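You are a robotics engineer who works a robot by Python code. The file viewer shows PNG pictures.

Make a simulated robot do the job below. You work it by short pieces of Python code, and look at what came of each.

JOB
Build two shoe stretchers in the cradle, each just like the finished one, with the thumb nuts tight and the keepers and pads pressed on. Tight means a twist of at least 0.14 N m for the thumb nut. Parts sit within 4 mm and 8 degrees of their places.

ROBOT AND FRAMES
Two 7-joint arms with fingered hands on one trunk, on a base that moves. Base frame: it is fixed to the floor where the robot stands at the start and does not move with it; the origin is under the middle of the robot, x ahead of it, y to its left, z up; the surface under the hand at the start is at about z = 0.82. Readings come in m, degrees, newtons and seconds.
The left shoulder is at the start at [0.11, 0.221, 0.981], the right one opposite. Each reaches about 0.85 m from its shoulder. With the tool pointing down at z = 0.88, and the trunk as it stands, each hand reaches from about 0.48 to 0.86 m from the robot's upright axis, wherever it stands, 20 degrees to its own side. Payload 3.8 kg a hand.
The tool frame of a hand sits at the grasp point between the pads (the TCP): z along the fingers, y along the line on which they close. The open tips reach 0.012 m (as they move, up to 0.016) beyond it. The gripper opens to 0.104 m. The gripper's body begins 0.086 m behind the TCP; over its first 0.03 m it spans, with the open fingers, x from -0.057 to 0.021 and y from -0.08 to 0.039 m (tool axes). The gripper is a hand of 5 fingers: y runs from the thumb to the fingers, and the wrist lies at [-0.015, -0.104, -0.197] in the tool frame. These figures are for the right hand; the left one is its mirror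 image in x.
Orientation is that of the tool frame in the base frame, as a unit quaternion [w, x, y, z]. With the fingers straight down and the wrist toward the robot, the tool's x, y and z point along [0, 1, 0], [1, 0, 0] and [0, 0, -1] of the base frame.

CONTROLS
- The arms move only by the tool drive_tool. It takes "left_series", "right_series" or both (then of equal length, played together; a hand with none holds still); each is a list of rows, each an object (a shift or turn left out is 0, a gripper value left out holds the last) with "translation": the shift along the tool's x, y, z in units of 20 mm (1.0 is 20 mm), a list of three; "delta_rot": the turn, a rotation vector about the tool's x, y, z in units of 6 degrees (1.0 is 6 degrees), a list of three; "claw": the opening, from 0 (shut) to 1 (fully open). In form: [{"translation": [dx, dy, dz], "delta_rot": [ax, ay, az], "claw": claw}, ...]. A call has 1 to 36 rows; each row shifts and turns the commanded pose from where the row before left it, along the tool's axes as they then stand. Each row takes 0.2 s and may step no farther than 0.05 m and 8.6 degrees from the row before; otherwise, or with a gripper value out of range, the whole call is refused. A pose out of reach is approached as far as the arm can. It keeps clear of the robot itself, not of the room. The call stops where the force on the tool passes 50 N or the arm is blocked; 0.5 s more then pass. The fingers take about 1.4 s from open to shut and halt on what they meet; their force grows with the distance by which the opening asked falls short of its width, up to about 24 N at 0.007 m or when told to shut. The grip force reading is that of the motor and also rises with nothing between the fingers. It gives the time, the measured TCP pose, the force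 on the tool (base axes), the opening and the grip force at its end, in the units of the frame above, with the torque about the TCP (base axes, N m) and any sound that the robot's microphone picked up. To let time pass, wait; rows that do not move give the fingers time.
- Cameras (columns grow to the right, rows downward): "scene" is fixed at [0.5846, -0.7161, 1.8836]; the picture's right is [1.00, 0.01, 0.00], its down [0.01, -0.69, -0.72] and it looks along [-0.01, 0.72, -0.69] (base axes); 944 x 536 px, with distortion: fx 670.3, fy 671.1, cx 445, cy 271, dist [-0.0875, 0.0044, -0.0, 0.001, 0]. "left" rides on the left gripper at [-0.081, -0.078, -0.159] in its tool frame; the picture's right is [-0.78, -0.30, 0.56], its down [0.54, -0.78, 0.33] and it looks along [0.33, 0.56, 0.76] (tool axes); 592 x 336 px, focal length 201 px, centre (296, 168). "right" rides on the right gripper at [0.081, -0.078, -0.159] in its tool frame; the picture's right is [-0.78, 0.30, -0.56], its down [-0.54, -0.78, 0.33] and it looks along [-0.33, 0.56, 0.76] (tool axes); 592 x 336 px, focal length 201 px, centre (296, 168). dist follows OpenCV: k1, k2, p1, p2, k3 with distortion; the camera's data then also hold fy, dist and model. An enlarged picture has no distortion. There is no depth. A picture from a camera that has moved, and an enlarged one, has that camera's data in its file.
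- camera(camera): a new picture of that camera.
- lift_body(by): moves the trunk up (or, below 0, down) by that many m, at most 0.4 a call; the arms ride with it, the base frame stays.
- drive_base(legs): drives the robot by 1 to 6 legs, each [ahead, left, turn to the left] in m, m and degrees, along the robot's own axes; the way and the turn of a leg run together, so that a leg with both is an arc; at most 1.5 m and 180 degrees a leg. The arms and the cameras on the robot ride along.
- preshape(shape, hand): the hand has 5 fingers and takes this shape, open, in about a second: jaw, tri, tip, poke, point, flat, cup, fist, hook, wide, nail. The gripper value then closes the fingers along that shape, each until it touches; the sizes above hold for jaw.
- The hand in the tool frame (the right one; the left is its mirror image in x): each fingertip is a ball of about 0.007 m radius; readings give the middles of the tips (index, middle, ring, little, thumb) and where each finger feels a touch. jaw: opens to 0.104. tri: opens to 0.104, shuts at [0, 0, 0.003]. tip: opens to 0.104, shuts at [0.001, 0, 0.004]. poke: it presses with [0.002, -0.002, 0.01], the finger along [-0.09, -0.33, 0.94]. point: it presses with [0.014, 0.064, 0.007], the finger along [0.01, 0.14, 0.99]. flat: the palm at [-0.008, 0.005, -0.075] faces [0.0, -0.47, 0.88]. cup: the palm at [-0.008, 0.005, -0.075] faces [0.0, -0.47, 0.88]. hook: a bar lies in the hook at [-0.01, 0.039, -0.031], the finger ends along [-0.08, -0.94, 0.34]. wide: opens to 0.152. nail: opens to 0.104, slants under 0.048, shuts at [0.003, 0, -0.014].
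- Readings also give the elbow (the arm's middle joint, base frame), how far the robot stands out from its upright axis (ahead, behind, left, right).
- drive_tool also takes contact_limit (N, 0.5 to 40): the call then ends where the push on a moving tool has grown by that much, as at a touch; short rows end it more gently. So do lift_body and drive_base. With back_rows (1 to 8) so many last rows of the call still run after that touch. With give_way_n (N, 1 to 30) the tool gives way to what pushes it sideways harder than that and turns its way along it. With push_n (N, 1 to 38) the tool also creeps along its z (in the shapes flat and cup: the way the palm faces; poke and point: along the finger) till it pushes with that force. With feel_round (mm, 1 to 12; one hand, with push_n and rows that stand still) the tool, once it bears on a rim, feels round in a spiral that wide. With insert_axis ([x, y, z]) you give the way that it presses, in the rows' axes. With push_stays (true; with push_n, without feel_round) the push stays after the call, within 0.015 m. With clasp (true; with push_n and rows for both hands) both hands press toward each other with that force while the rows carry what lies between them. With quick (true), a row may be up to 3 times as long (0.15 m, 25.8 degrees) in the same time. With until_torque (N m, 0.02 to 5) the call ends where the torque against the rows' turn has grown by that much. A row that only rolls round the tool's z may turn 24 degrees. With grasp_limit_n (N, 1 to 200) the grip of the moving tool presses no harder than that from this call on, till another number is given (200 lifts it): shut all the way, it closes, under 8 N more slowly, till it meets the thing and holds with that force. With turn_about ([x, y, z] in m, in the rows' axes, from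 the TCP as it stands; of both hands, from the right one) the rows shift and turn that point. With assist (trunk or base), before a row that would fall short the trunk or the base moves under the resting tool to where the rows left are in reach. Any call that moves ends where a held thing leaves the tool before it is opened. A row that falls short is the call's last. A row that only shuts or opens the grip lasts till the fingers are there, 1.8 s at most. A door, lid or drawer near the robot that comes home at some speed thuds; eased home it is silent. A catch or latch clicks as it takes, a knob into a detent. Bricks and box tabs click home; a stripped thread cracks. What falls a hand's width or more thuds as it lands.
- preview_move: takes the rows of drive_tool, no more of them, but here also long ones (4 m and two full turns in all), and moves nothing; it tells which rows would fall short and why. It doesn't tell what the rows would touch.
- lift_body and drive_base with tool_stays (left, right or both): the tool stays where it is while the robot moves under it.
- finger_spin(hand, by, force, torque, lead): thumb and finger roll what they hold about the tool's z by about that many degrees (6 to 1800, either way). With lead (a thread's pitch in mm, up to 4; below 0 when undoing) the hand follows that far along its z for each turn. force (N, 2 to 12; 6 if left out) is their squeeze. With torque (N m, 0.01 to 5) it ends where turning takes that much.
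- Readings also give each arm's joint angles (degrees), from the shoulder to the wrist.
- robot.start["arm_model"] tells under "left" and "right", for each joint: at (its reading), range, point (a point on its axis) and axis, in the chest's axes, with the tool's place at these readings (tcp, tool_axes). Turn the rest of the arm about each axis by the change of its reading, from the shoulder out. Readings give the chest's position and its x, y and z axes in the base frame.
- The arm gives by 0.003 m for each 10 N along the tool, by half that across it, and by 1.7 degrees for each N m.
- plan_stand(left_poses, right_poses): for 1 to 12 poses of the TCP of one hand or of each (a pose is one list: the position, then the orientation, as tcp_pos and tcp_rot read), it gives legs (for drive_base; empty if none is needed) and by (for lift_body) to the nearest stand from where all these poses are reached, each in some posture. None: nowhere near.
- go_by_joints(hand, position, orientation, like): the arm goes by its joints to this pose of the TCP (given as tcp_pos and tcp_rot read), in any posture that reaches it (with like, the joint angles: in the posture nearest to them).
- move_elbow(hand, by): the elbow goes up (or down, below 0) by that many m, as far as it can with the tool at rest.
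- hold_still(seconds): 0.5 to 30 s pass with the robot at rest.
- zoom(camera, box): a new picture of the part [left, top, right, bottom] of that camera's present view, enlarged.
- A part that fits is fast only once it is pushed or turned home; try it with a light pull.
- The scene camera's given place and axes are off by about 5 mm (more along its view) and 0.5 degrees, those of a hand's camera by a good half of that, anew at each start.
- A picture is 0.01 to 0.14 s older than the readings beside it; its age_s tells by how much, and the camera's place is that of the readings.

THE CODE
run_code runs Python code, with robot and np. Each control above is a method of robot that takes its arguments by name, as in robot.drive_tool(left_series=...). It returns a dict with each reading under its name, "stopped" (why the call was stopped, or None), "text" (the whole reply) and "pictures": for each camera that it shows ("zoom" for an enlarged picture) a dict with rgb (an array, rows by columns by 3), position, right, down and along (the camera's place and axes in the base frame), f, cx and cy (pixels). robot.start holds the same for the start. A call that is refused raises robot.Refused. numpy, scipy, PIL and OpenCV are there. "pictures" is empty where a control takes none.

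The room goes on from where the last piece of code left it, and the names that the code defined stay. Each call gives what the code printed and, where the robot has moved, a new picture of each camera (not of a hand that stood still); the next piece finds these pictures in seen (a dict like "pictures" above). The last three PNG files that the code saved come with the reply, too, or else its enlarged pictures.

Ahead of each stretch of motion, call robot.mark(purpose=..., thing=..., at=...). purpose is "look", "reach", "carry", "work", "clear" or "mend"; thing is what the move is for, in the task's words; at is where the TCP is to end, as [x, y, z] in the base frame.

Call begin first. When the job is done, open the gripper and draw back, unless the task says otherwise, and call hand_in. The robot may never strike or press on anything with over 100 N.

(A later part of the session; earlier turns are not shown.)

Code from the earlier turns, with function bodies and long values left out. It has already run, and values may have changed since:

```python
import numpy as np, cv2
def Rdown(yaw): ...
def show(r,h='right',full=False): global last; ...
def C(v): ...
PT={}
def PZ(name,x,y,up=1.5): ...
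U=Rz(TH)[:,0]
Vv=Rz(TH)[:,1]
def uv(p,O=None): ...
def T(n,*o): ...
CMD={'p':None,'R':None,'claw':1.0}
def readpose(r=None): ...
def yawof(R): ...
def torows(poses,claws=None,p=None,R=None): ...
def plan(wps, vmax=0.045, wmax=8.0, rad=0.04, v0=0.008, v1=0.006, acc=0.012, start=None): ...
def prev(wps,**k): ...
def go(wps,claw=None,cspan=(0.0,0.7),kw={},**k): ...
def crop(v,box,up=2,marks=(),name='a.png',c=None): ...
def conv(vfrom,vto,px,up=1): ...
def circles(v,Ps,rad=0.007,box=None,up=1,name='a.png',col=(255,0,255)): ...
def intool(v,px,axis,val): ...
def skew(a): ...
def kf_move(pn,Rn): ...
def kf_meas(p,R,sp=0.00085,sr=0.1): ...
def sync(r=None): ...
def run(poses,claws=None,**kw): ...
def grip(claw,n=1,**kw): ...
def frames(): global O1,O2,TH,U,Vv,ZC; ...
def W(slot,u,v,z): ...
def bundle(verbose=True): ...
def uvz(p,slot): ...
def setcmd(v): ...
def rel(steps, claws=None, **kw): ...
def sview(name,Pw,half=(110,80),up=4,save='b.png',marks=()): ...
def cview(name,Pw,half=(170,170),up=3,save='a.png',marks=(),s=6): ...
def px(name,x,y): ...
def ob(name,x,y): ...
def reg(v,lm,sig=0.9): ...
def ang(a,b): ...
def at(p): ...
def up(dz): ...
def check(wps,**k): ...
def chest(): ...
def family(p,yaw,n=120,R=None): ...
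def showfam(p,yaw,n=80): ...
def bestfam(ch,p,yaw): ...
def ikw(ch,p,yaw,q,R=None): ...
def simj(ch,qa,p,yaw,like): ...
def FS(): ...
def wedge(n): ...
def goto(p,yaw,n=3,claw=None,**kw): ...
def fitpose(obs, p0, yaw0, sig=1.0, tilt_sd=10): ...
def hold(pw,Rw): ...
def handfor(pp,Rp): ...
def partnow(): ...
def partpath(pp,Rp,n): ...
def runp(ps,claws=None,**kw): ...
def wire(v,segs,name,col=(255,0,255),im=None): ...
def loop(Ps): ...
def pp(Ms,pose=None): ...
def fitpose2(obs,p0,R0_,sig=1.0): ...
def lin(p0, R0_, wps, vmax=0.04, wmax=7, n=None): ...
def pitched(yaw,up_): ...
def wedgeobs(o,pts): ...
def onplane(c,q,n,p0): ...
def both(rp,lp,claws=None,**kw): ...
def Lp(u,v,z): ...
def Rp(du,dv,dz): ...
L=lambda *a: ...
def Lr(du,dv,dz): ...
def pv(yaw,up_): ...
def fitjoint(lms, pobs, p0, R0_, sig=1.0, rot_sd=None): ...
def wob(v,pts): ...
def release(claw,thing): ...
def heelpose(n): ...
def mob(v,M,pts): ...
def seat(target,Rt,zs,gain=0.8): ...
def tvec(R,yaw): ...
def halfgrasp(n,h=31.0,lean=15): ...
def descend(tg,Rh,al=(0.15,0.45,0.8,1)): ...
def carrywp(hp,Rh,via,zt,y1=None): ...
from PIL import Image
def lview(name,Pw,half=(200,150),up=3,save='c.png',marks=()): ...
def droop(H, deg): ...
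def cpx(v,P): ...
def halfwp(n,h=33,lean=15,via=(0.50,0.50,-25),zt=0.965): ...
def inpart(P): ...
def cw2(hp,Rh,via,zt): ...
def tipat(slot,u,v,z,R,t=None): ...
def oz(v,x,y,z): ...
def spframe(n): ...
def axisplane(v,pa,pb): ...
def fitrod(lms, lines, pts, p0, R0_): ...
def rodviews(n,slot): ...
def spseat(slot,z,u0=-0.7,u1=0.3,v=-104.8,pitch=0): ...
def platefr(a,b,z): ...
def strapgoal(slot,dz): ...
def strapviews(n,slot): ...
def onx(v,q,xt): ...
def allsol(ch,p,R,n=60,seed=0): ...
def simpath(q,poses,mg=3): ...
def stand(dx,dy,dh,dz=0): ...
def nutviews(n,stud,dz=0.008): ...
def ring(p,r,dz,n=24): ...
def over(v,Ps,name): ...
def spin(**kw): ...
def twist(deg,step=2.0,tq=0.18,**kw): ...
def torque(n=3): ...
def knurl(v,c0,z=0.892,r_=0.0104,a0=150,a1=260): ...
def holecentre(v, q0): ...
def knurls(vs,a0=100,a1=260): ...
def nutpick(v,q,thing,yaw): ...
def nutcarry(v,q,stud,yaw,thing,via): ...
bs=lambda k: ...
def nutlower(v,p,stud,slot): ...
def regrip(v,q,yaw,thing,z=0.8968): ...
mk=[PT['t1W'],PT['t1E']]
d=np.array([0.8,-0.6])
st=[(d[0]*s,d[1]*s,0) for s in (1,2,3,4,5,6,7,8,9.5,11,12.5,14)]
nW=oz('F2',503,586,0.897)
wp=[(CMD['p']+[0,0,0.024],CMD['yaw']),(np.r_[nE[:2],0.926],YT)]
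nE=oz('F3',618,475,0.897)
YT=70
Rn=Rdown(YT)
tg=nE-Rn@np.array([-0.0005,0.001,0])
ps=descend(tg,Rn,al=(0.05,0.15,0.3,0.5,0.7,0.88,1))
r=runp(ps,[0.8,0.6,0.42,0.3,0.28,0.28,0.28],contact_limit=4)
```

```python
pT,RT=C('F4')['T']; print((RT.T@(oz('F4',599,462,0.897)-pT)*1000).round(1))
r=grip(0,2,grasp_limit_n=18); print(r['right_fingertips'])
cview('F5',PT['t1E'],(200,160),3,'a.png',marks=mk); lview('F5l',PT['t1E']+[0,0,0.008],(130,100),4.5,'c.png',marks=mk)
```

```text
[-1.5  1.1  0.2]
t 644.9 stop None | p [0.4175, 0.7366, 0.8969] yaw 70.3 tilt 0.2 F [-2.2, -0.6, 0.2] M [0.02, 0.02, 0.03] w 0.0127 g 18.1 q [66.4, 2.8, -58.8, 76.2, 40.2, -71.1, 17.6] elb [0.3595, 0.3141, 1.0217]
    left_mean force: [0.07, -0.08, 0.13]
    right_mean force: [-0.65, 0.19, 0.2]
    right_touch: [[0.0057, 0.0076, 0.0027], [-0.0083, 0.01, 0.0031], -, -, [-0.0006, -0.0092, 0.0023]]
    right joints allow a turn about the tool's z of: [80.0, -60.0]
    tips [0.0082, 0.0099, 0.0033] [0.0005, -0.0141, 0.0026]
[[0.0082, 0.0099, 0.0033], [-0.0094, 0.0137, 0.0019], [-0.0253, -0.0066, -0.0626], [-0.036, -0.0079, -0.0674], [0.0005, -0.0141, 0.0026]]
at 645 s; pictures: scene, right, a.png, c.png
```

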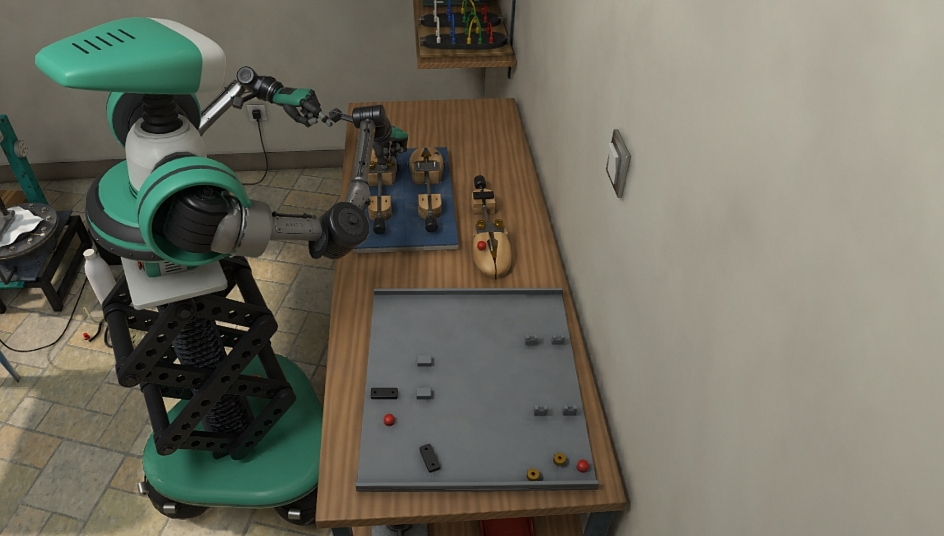

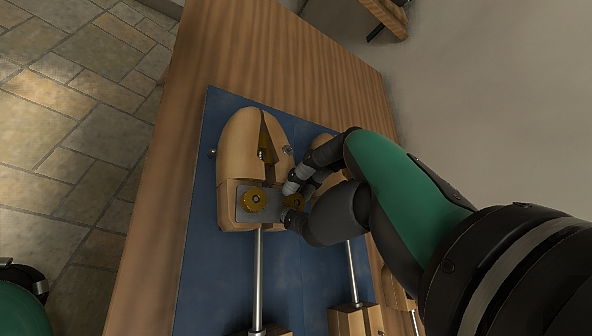

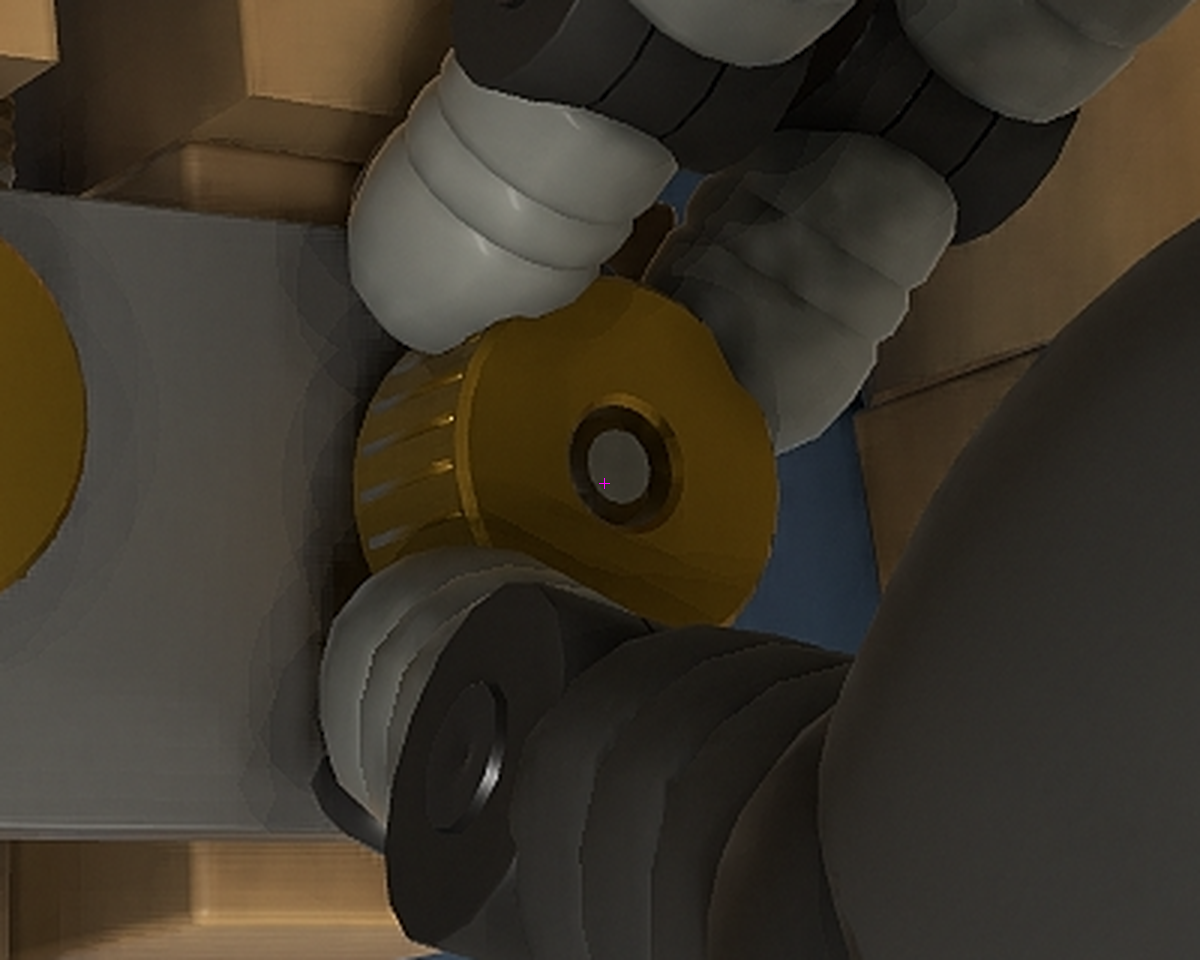

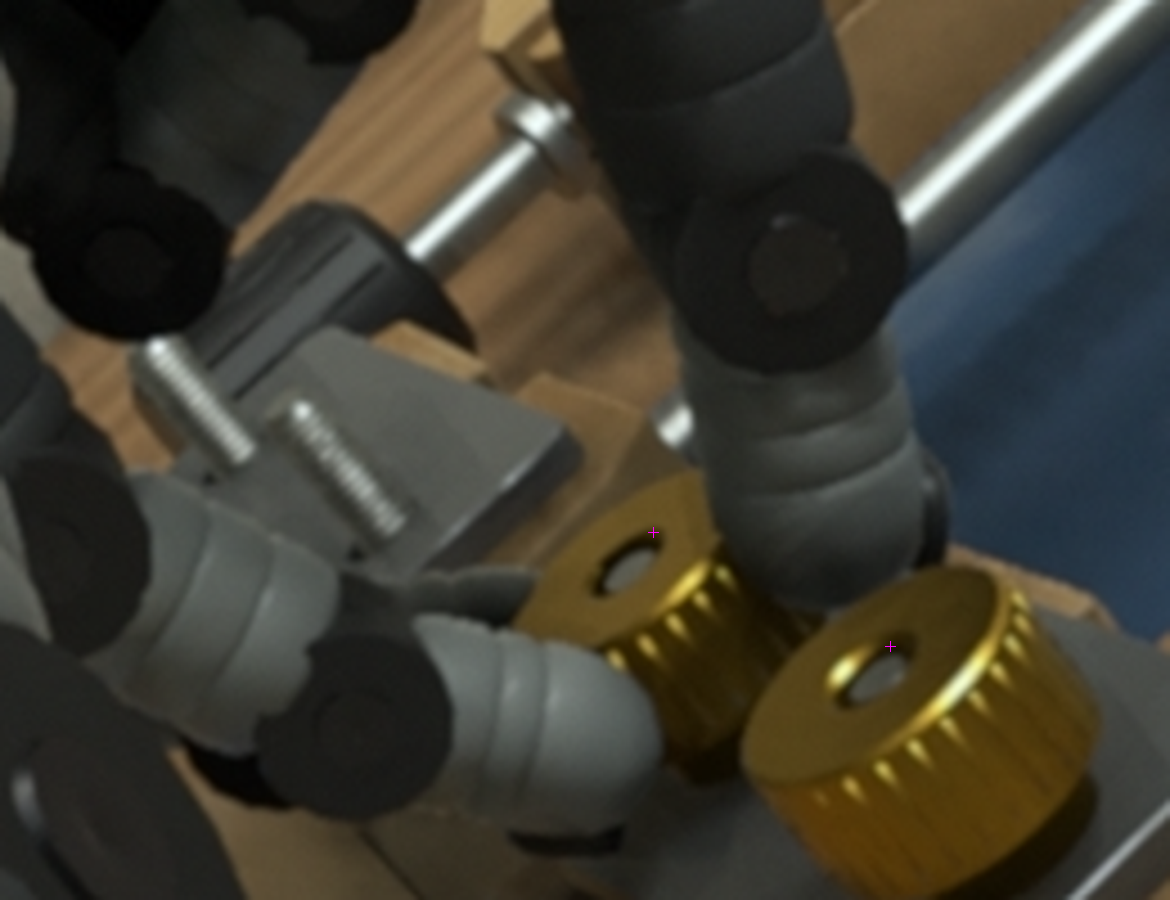

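```python
pT,RT=C('F5')['T']; ax=RT.T@(oz('F5',619,467,0.897)-pT); print(ax*1000)
robot.mark(purpose='work',thing='second thumb nut',at=at(CMD['p']))
r=twist(21,step=1.5,tq=0.19,turn_about=[float(ax[0]),float(ax[1]),0.0],contact_limit=5); torque(2); print(r['right_fingertips'])
cview('F6',PT['t1E'],(200,160),3,'b.png',marks=mk); knurls(['E7','F4','F5','F6'])
```

```text
[-2.5687  1.0349 -0.1841]
t 648.0 stop None | p [0.4173, 0.7377, 0.8961] yaw 49.4 tilt 0.1 F [-2.2, -0.3, -0.2] M [0.04, -0.01, 0.12] w 0.0118 g 17.5 q [66.1, -0.2, -61.2, 77.2, 26.8, -78.8, 41.7] elb [0.3519, 0.3266, 1.0189]
    right_touch: [[0.0074, 0.0064, 0.0031], [-0.0065, 0.0112, 0.004], -, -, [-0.0009, -0.0093, 0.0012]]
    right joints allow a turn about the tool's z of: [60.0, -80.0]
   tips [0.01, 0.0092, 0.0026] [-0.0027, -0.0146, 0.0016]
Mz [0.12, 0.18] mean [-0.005  0.     0.15 ] F [-3.1 -0.6  0. ] g 17.8
[[0.01, 0.0092, 0.0026], [-0.009, 0.0149, 0.0038], [-0.0263, -0.0041, -0.0659], [-0.0368, -0.0056, -0.0711], [-0.0027, -0.0146, 0.0016]]
E7 [0.4185 0.736  0.897 ]
F4 [0.4194 0.7364 0.897 ]
F5 [0.4205 0.7365 0.897 ]
F6 [0.4204 0.7369 0.897 ]
at 649 s; pictures: scene, right, b.png, a.png
```

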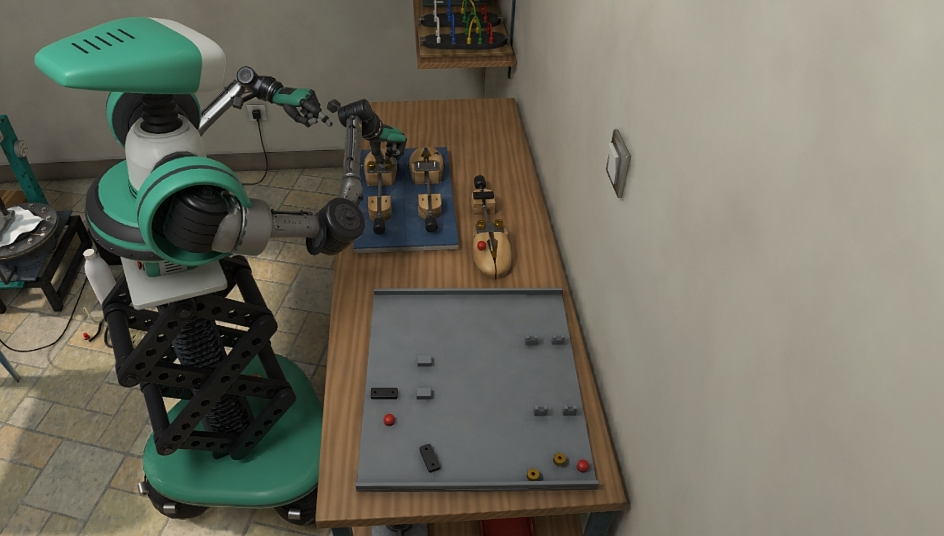

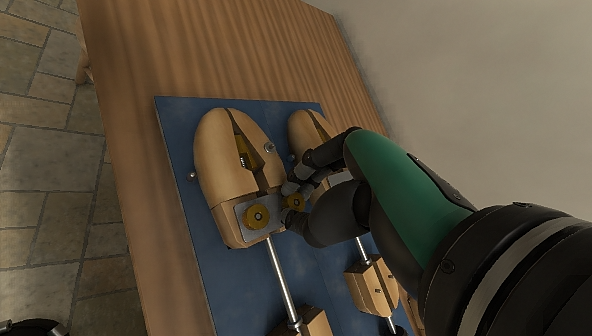

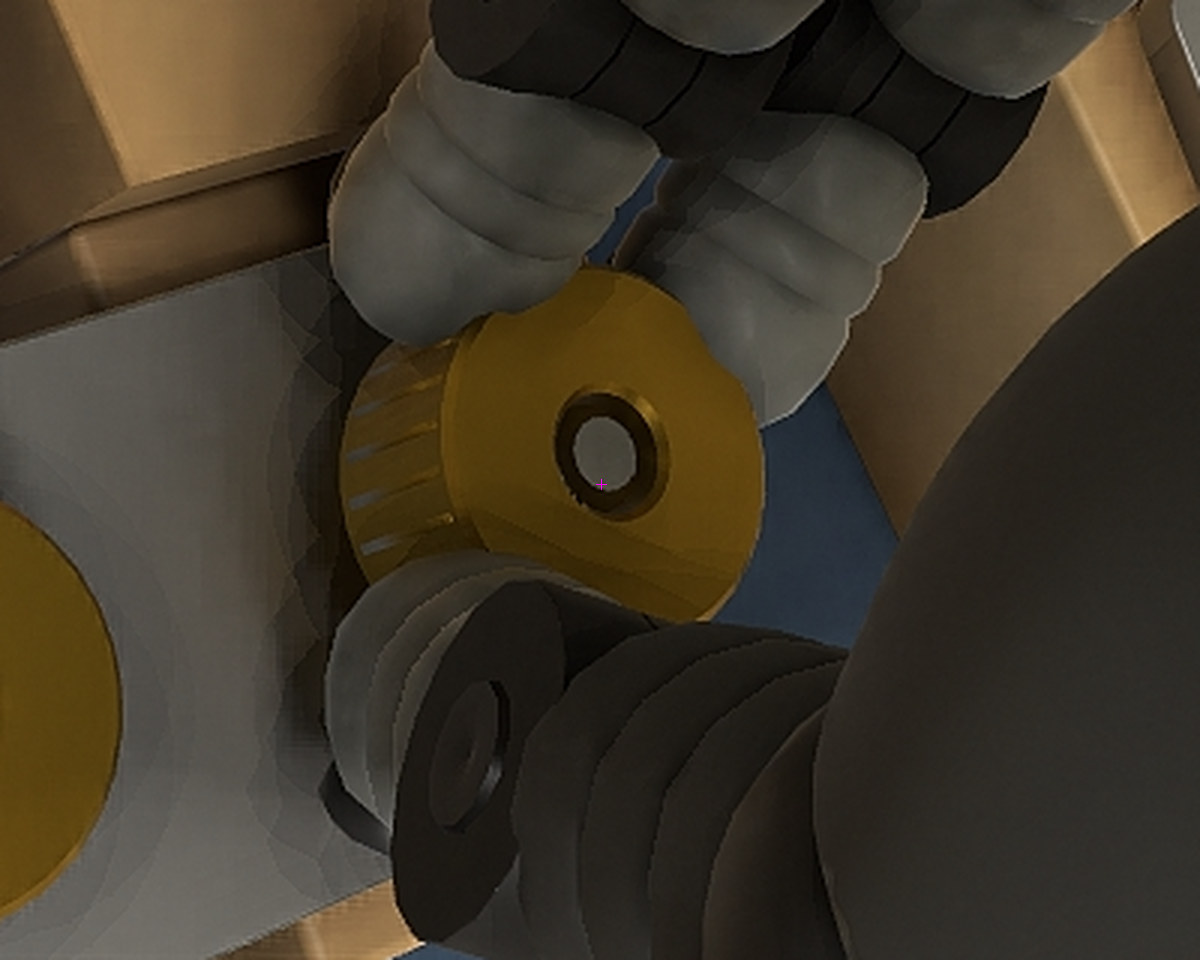

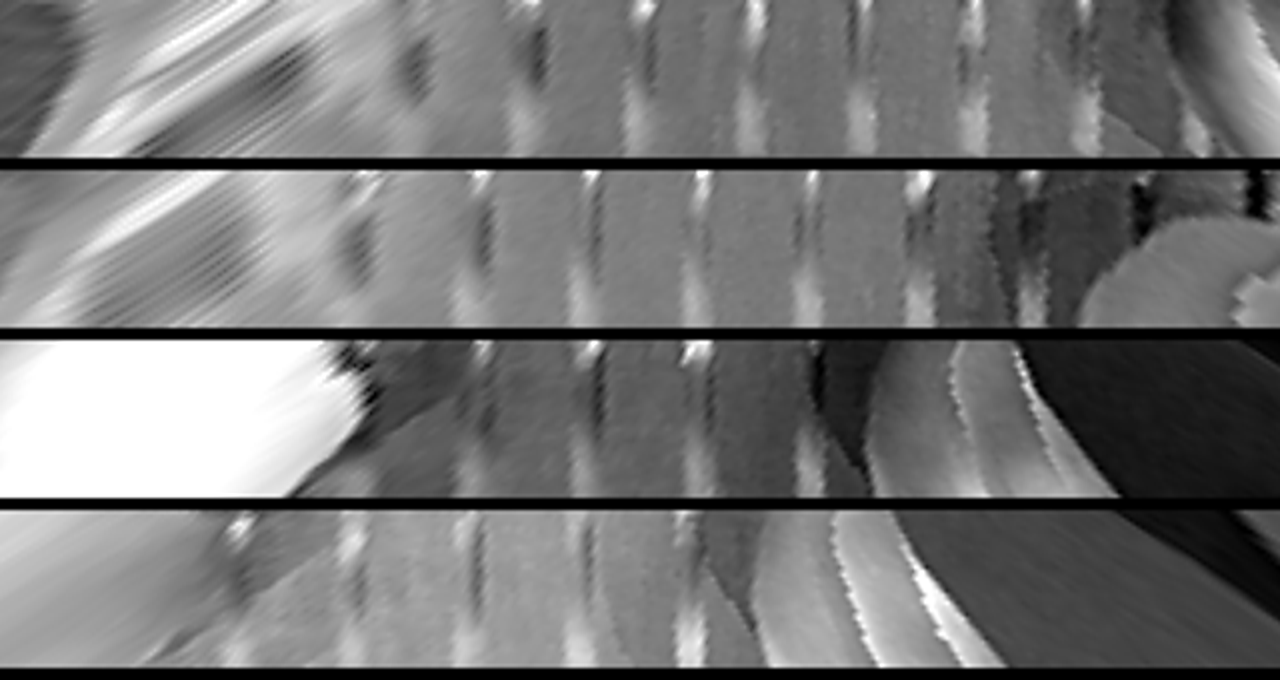

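```python
r=twist(10,step=1.0,tq=0.08,turn_about=[float(ax[0]),float(ax[1]),0.0],contact_limit=5,grasp_limit_n=20); torque(3); print(r['right_fingertips'])
cview('F7',PT['t1E'],(200,160),3,'b.png',marks=mk); knurls(['F5','F6','F7'])
```

```text
t 651.4 stop stopped in row 7 (right hand): the force on the tool changed by as much as was asked; the commanded pose now lies on the row's line, as far along as the tool got | p [0.4228, 0.7399, 0.899] yaw 43.7 tilt 0.5 F [3.3, 3.4, -0.1] M [-0.02, 0.02, -0.01] w 0.0047 g 20.2 q [66.5, -1.8, -61.1, 75.7, 23.6, -80.8, 46.8] elb [0.3485, 0.3347, 1.0214]
    right_touch: [-, [-0.0067, -0.001, 0.003], -, -, -]
    right joints allow a turn about the tool's z of: [60.0, -90.0]
    stopped in row 7 (right hand): the force on the tool changed by as much as was asked; the commanded pose now lies on the row's line, as far along as the tool got
   tips [0.0075, 0.0076, 0.003] [0.0105, 0.0035, -0.003]
Mz [-0.04, -0.04, -0.01] mean [-0.037 -0.05  -0.03 ] F [5.3 3.1 1.2] g 20.0
[[0.0075, 0.0076, 0.003], [-0.0089, 0.0053, 0.0013], [-0.0263, -0.0041, -0.0659], [-0.0368, -0.0056, -0.0711], [0.0105, 0.0035, -0.003]]
F5 [0.4205 0.7365 0.897 ]
F6 [0.4204 0.7369 0.897 ]
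F7 [0.4205 0.7355 0.897 ]
at 653 s; pictures: scene, right, b.png, a.png
```

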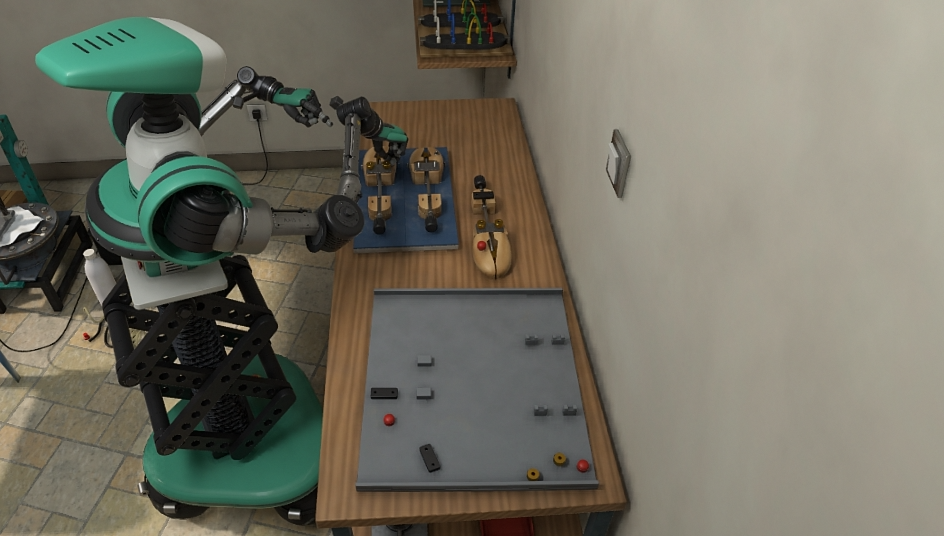

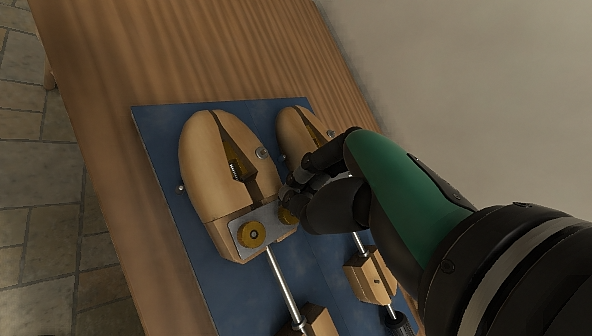

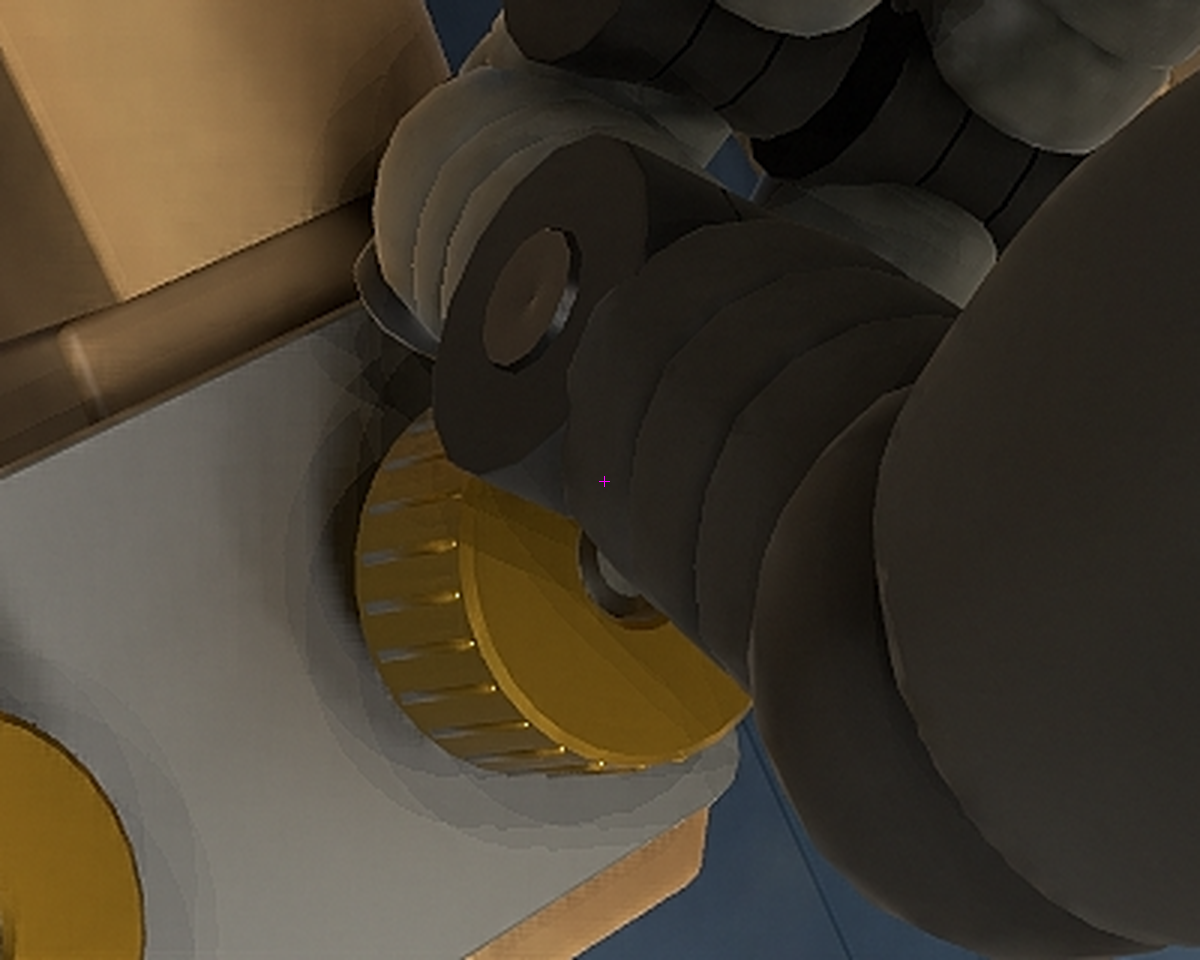

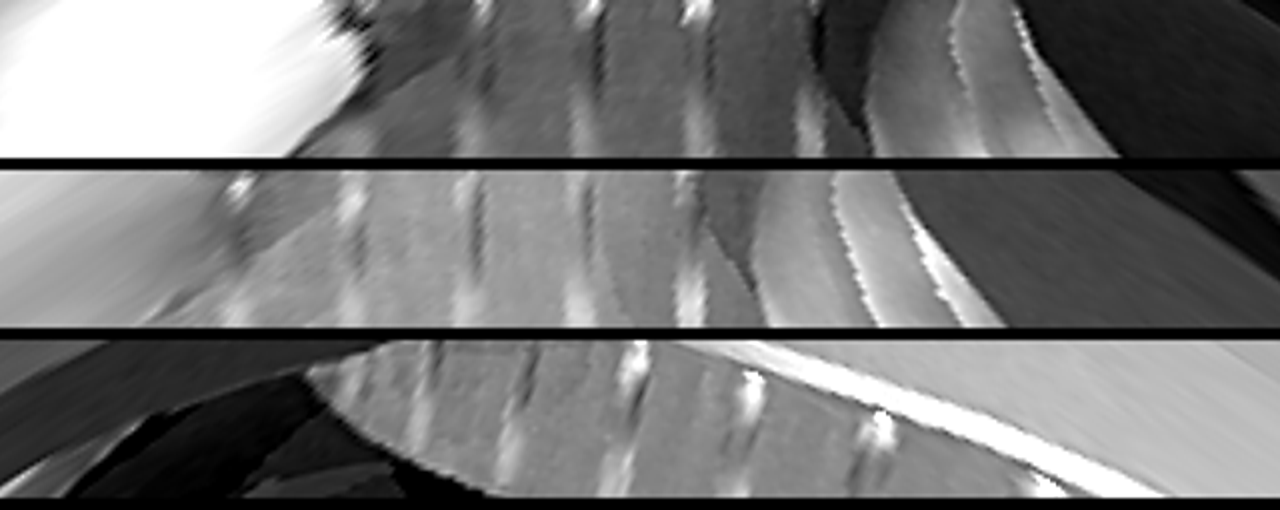

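```python
robot.mark(purpose='mend',thing='second thumb nut',at=at(np.r_[nE[:2],0.8945]))
r=rel([(1.5,1,0.3),(3,2,1),(4,2.5,4),(4,2.5,9),(3,1.5,14),(1,0,17),(-1,-2,18,3),(-2,-3,18,6)],claws=[None,None,None,None,0.15,0.3,0.3,0.3]); print(r['right_fingertips'])
cview('G1',PT['t1E'],(330,260),1.9,'a.png',marks=mk); sview('G1s',W(1,10,-30,0.87),(300,230),2,'b.png',marks=mk)
```

```text
t 655.1 stop None | p [0.4182, 0.7356, 0.9168] yaw 49.8 tilt 0.5 F [-0.2, 0.6, -0.3] M [-0.01, -0.01, -0.01] w 0.0299 g 0.0 q [69.6, 1.1, -62.7, 78.5, 30.4, -79.7, 42.8] elb [0.3591, 0.3263, 1.0337]
    right joints allow a turn about the tool's z of: [60.0, -80.0]
    read-cmd mm [-2.8 -1.2 -0.2] deg [-0.01 -0.02  0.07]
[[0.0093, 0.0225, 0.0039], [-0.0088, 0.0225, 0.0035], [-0.0243, -0.0067, -0.0545], [-0.0375, -0.0078, -0.0629], [0.0004, -0.0246, 0.0026]]
at 655 s; pictures: scene, right, a.png, b.png
```

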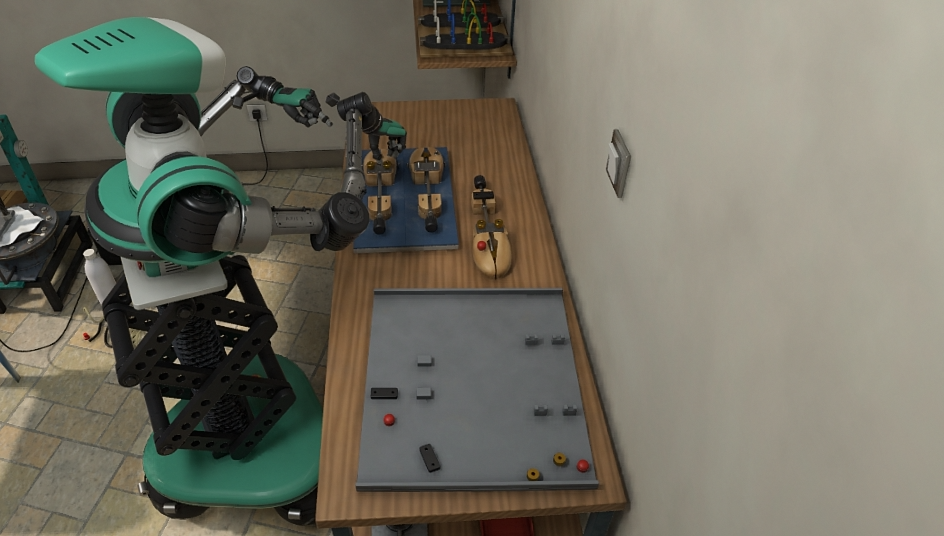

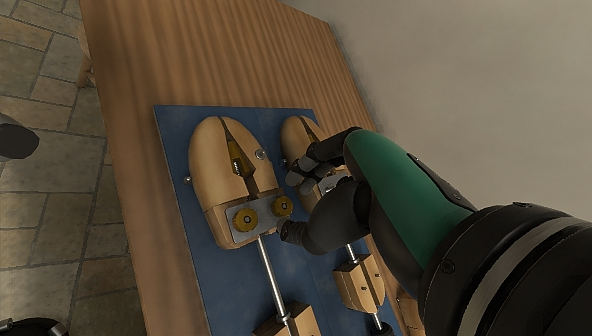

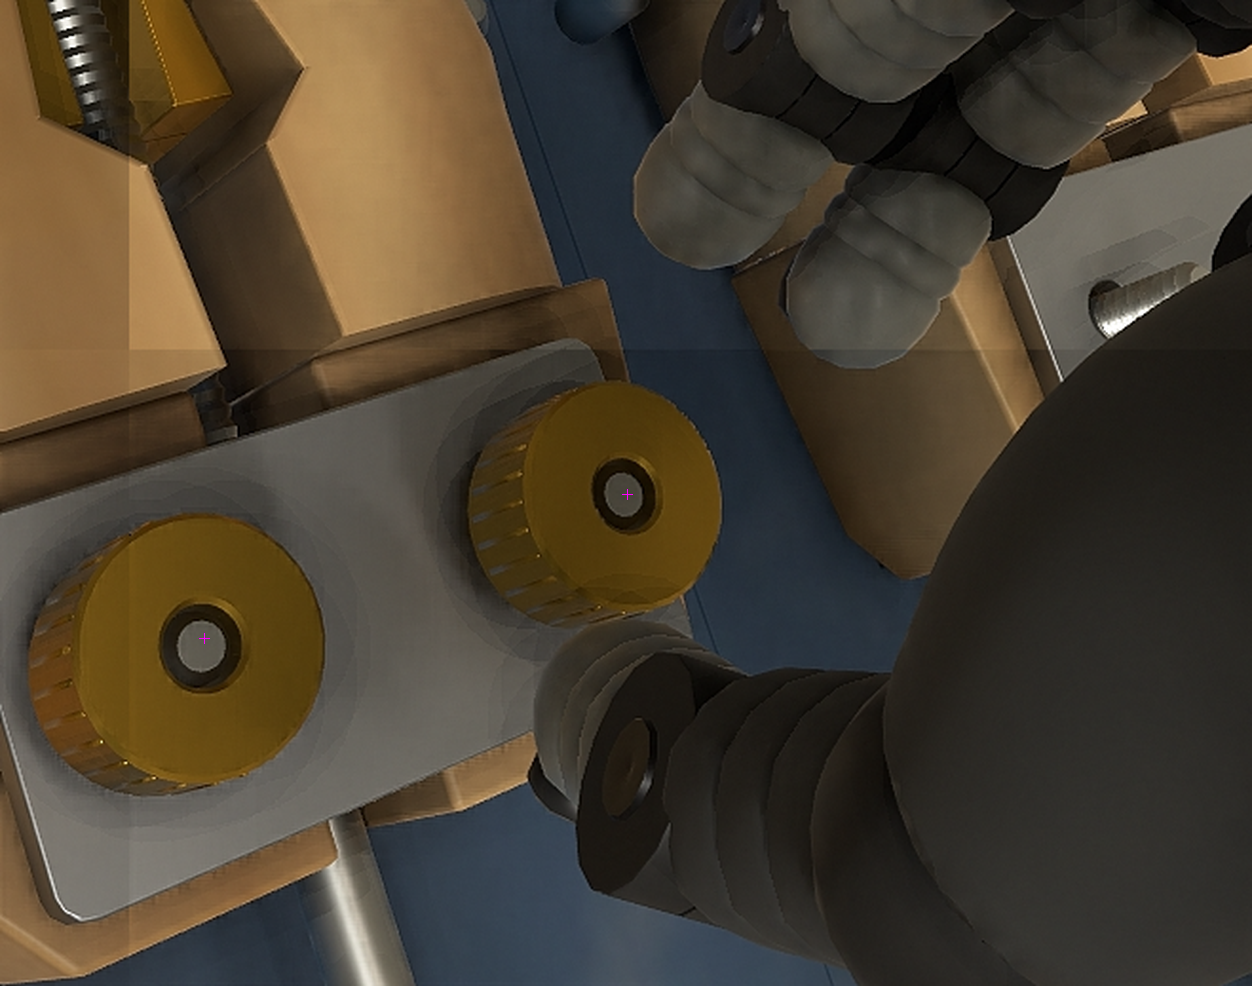

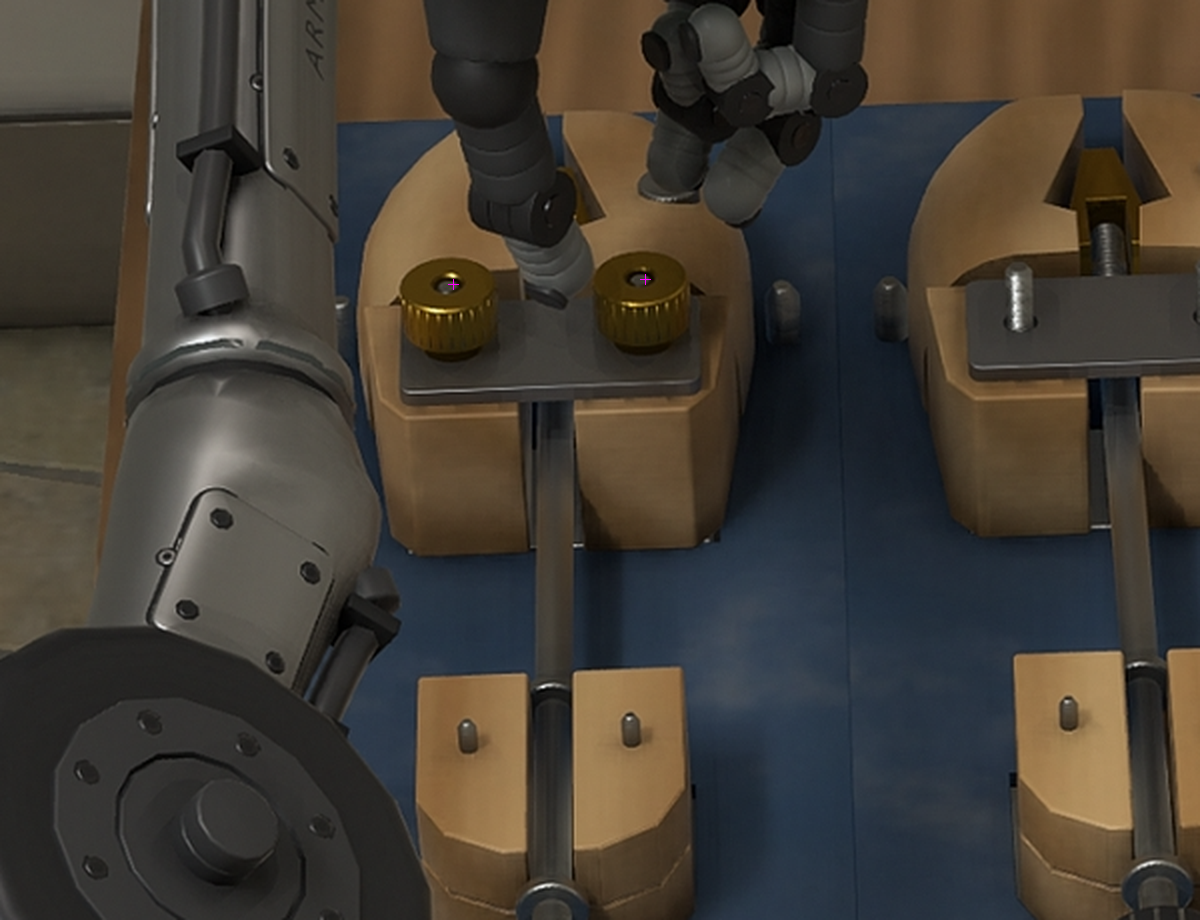

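```python
def knurls2(vq,a0=100,a1=260):
    ims=[]
    for v,q in vq:
        c0=oz(v,*q,0.897); k=knurl(v,c0,a0=a0,a1=a1); ims.append(np.clip((k-k.mean())*4+128,0,255)); ims.append(np.zeros((3,k.shape[1])))
    Image.fromarray(np.vstack(ims).astype(np.uint8)).resize((1280,130*len(vq)),Image.BICUBIC).save('c.png')
setcmd('G1'); nE=oz('G1',624,494,0.897); print(uvz(nE,1))
YT=50; Rn=Rdown(YT); tg=nE-Rn@np.array([0.0002,0.001,0]); tg[2]=0.8946
ps=descend(tg,Rn,al=(0.25,0.55,0.82,1)); r=runp(ps,[0.28]*4,contact_limit=4); print(r['right_fingertips'])
cview('G2',PT['t1E'],(200,160),3,'a.png',marks=mk)
knurls2([('F5',(619,467)),('F6',(605,454)),('G1',(624,494))])
```

```text
[21.   0.  57.1]
t 656.4 stop None | p [0.4188, 0.7351, 0.8945] yaw 50.4 tilt 0.4 F [-0.3, -0.8, 1.9] M [0.04, -0.01, 0.0] w 0.0292 g 0.1 q [67.6, 1.5, -63.6, 77.9, 29.2, -77.2, 42.7] elb [0.3573, 0.3244, 1.0241]
    right_touch: [[0.013, 0.0222, 0.0118], -, -, -, -]
    right joints allow a turn about the tool's z of: [60.0, -80.0]
    read-cmd mm [ 0.   0.5 -0.1] deg [ 0.36 -0.01  0.38]
[[0.0087, 0.0223, 0.004], [-0.0092, 0.0202, 0.0045], [-0.0243, -0.0067, -0.0545], [-0.0375, -0.0078, -0.0629], [0.0002, -0.0225, 0.0036]]
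at 657 s; pictures: scene, right, a.png, c.png
```

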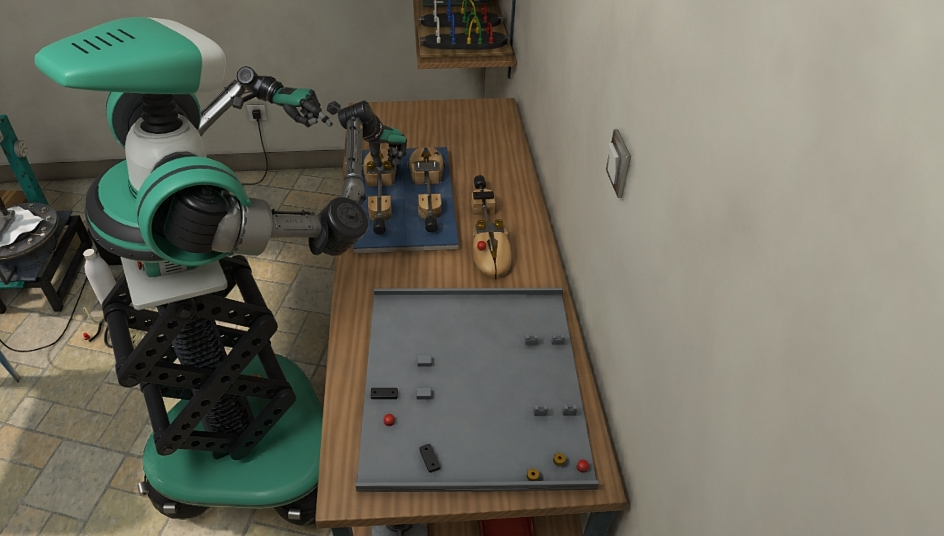

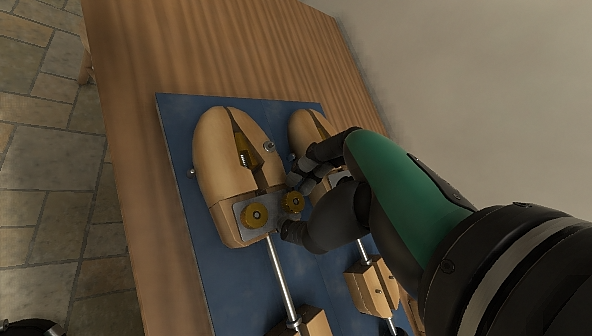

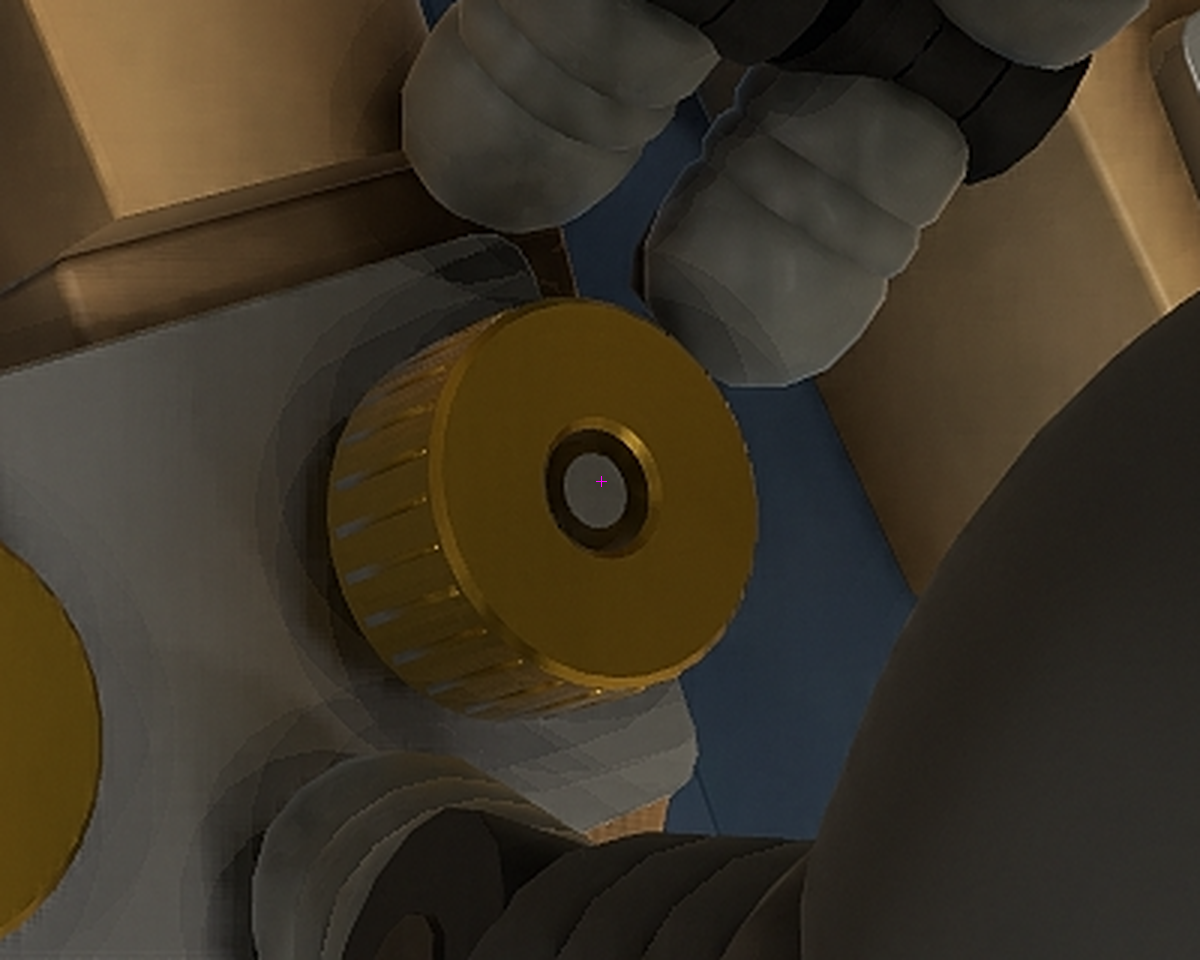

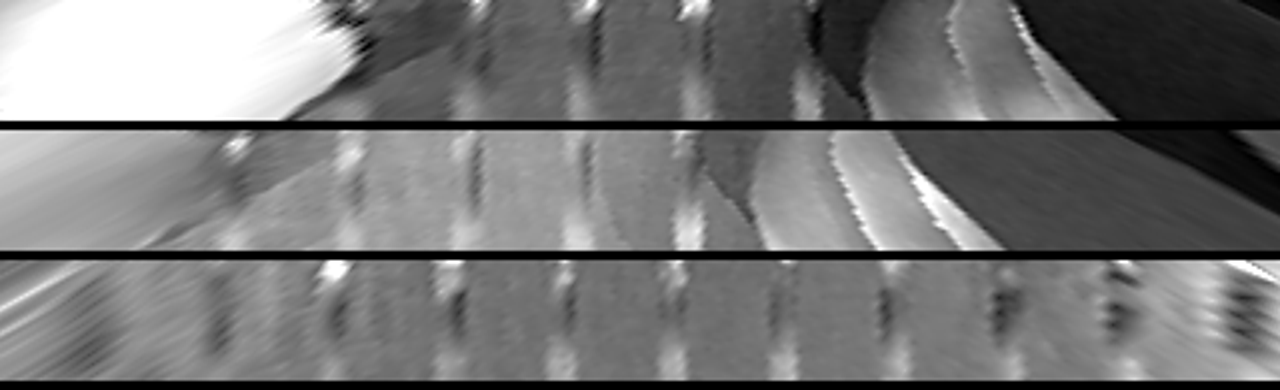

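```python
pT,RT=C('G2')['T']; print((RT.T@(oz('G2',595,489,0.897)-pT)*1000).round(1))
r=grip(0,2,grasp_limit_n=22); print(r['right_fingertips'])
cview('G3',PT['t1E'],(200,160),3,'a.png',marks=mk); lview('G3l',PT['t1E']+[0,0,0.008],(130,100),4.5,'c.png',marks=mk)
```

```text
[-0.2  0.6 -1.8]
t 658.0 stop None | p [0.418, 0.7359, 0.895] yaw 50.0 tilt 0.3 F [0.8, 1.8, 0.6] M [0.01, -0.07, 0.02] w 0.0116 g 22.1 q [67.8, 1.2, -63.6, 77.5, 29.4, -77.5, 42.7] elb [0.3582, 0.3222, 1.0235]
    left_mean force: [0.17, 0.08, -0.04]
    right_mean force: [2.38, 2.14, 3.85]
    right_touch: [[0.0067, 0.0053, 0.0035], [-0.0065, 0.0088, 0.0024], -, -, [-0.0001, -0.0105, 0.0021]]
    right joints allow a turn about the tool's z of: [60.0, -80.0]
    tips [0.0098, 0.01, 0.0035] [0.0003, -0.0139, 0.0016]
[[0.0098, 0.01, 0.0035], [-0.0091, 0.0106, 0.003], [-0.0249, -0.007, -0.0588], [-0.035, -0.0074, -0.0649], [0.0003, -0.0139, 0.0016]]
at 658 s; pictures: scene, right, a.png, c.png
```

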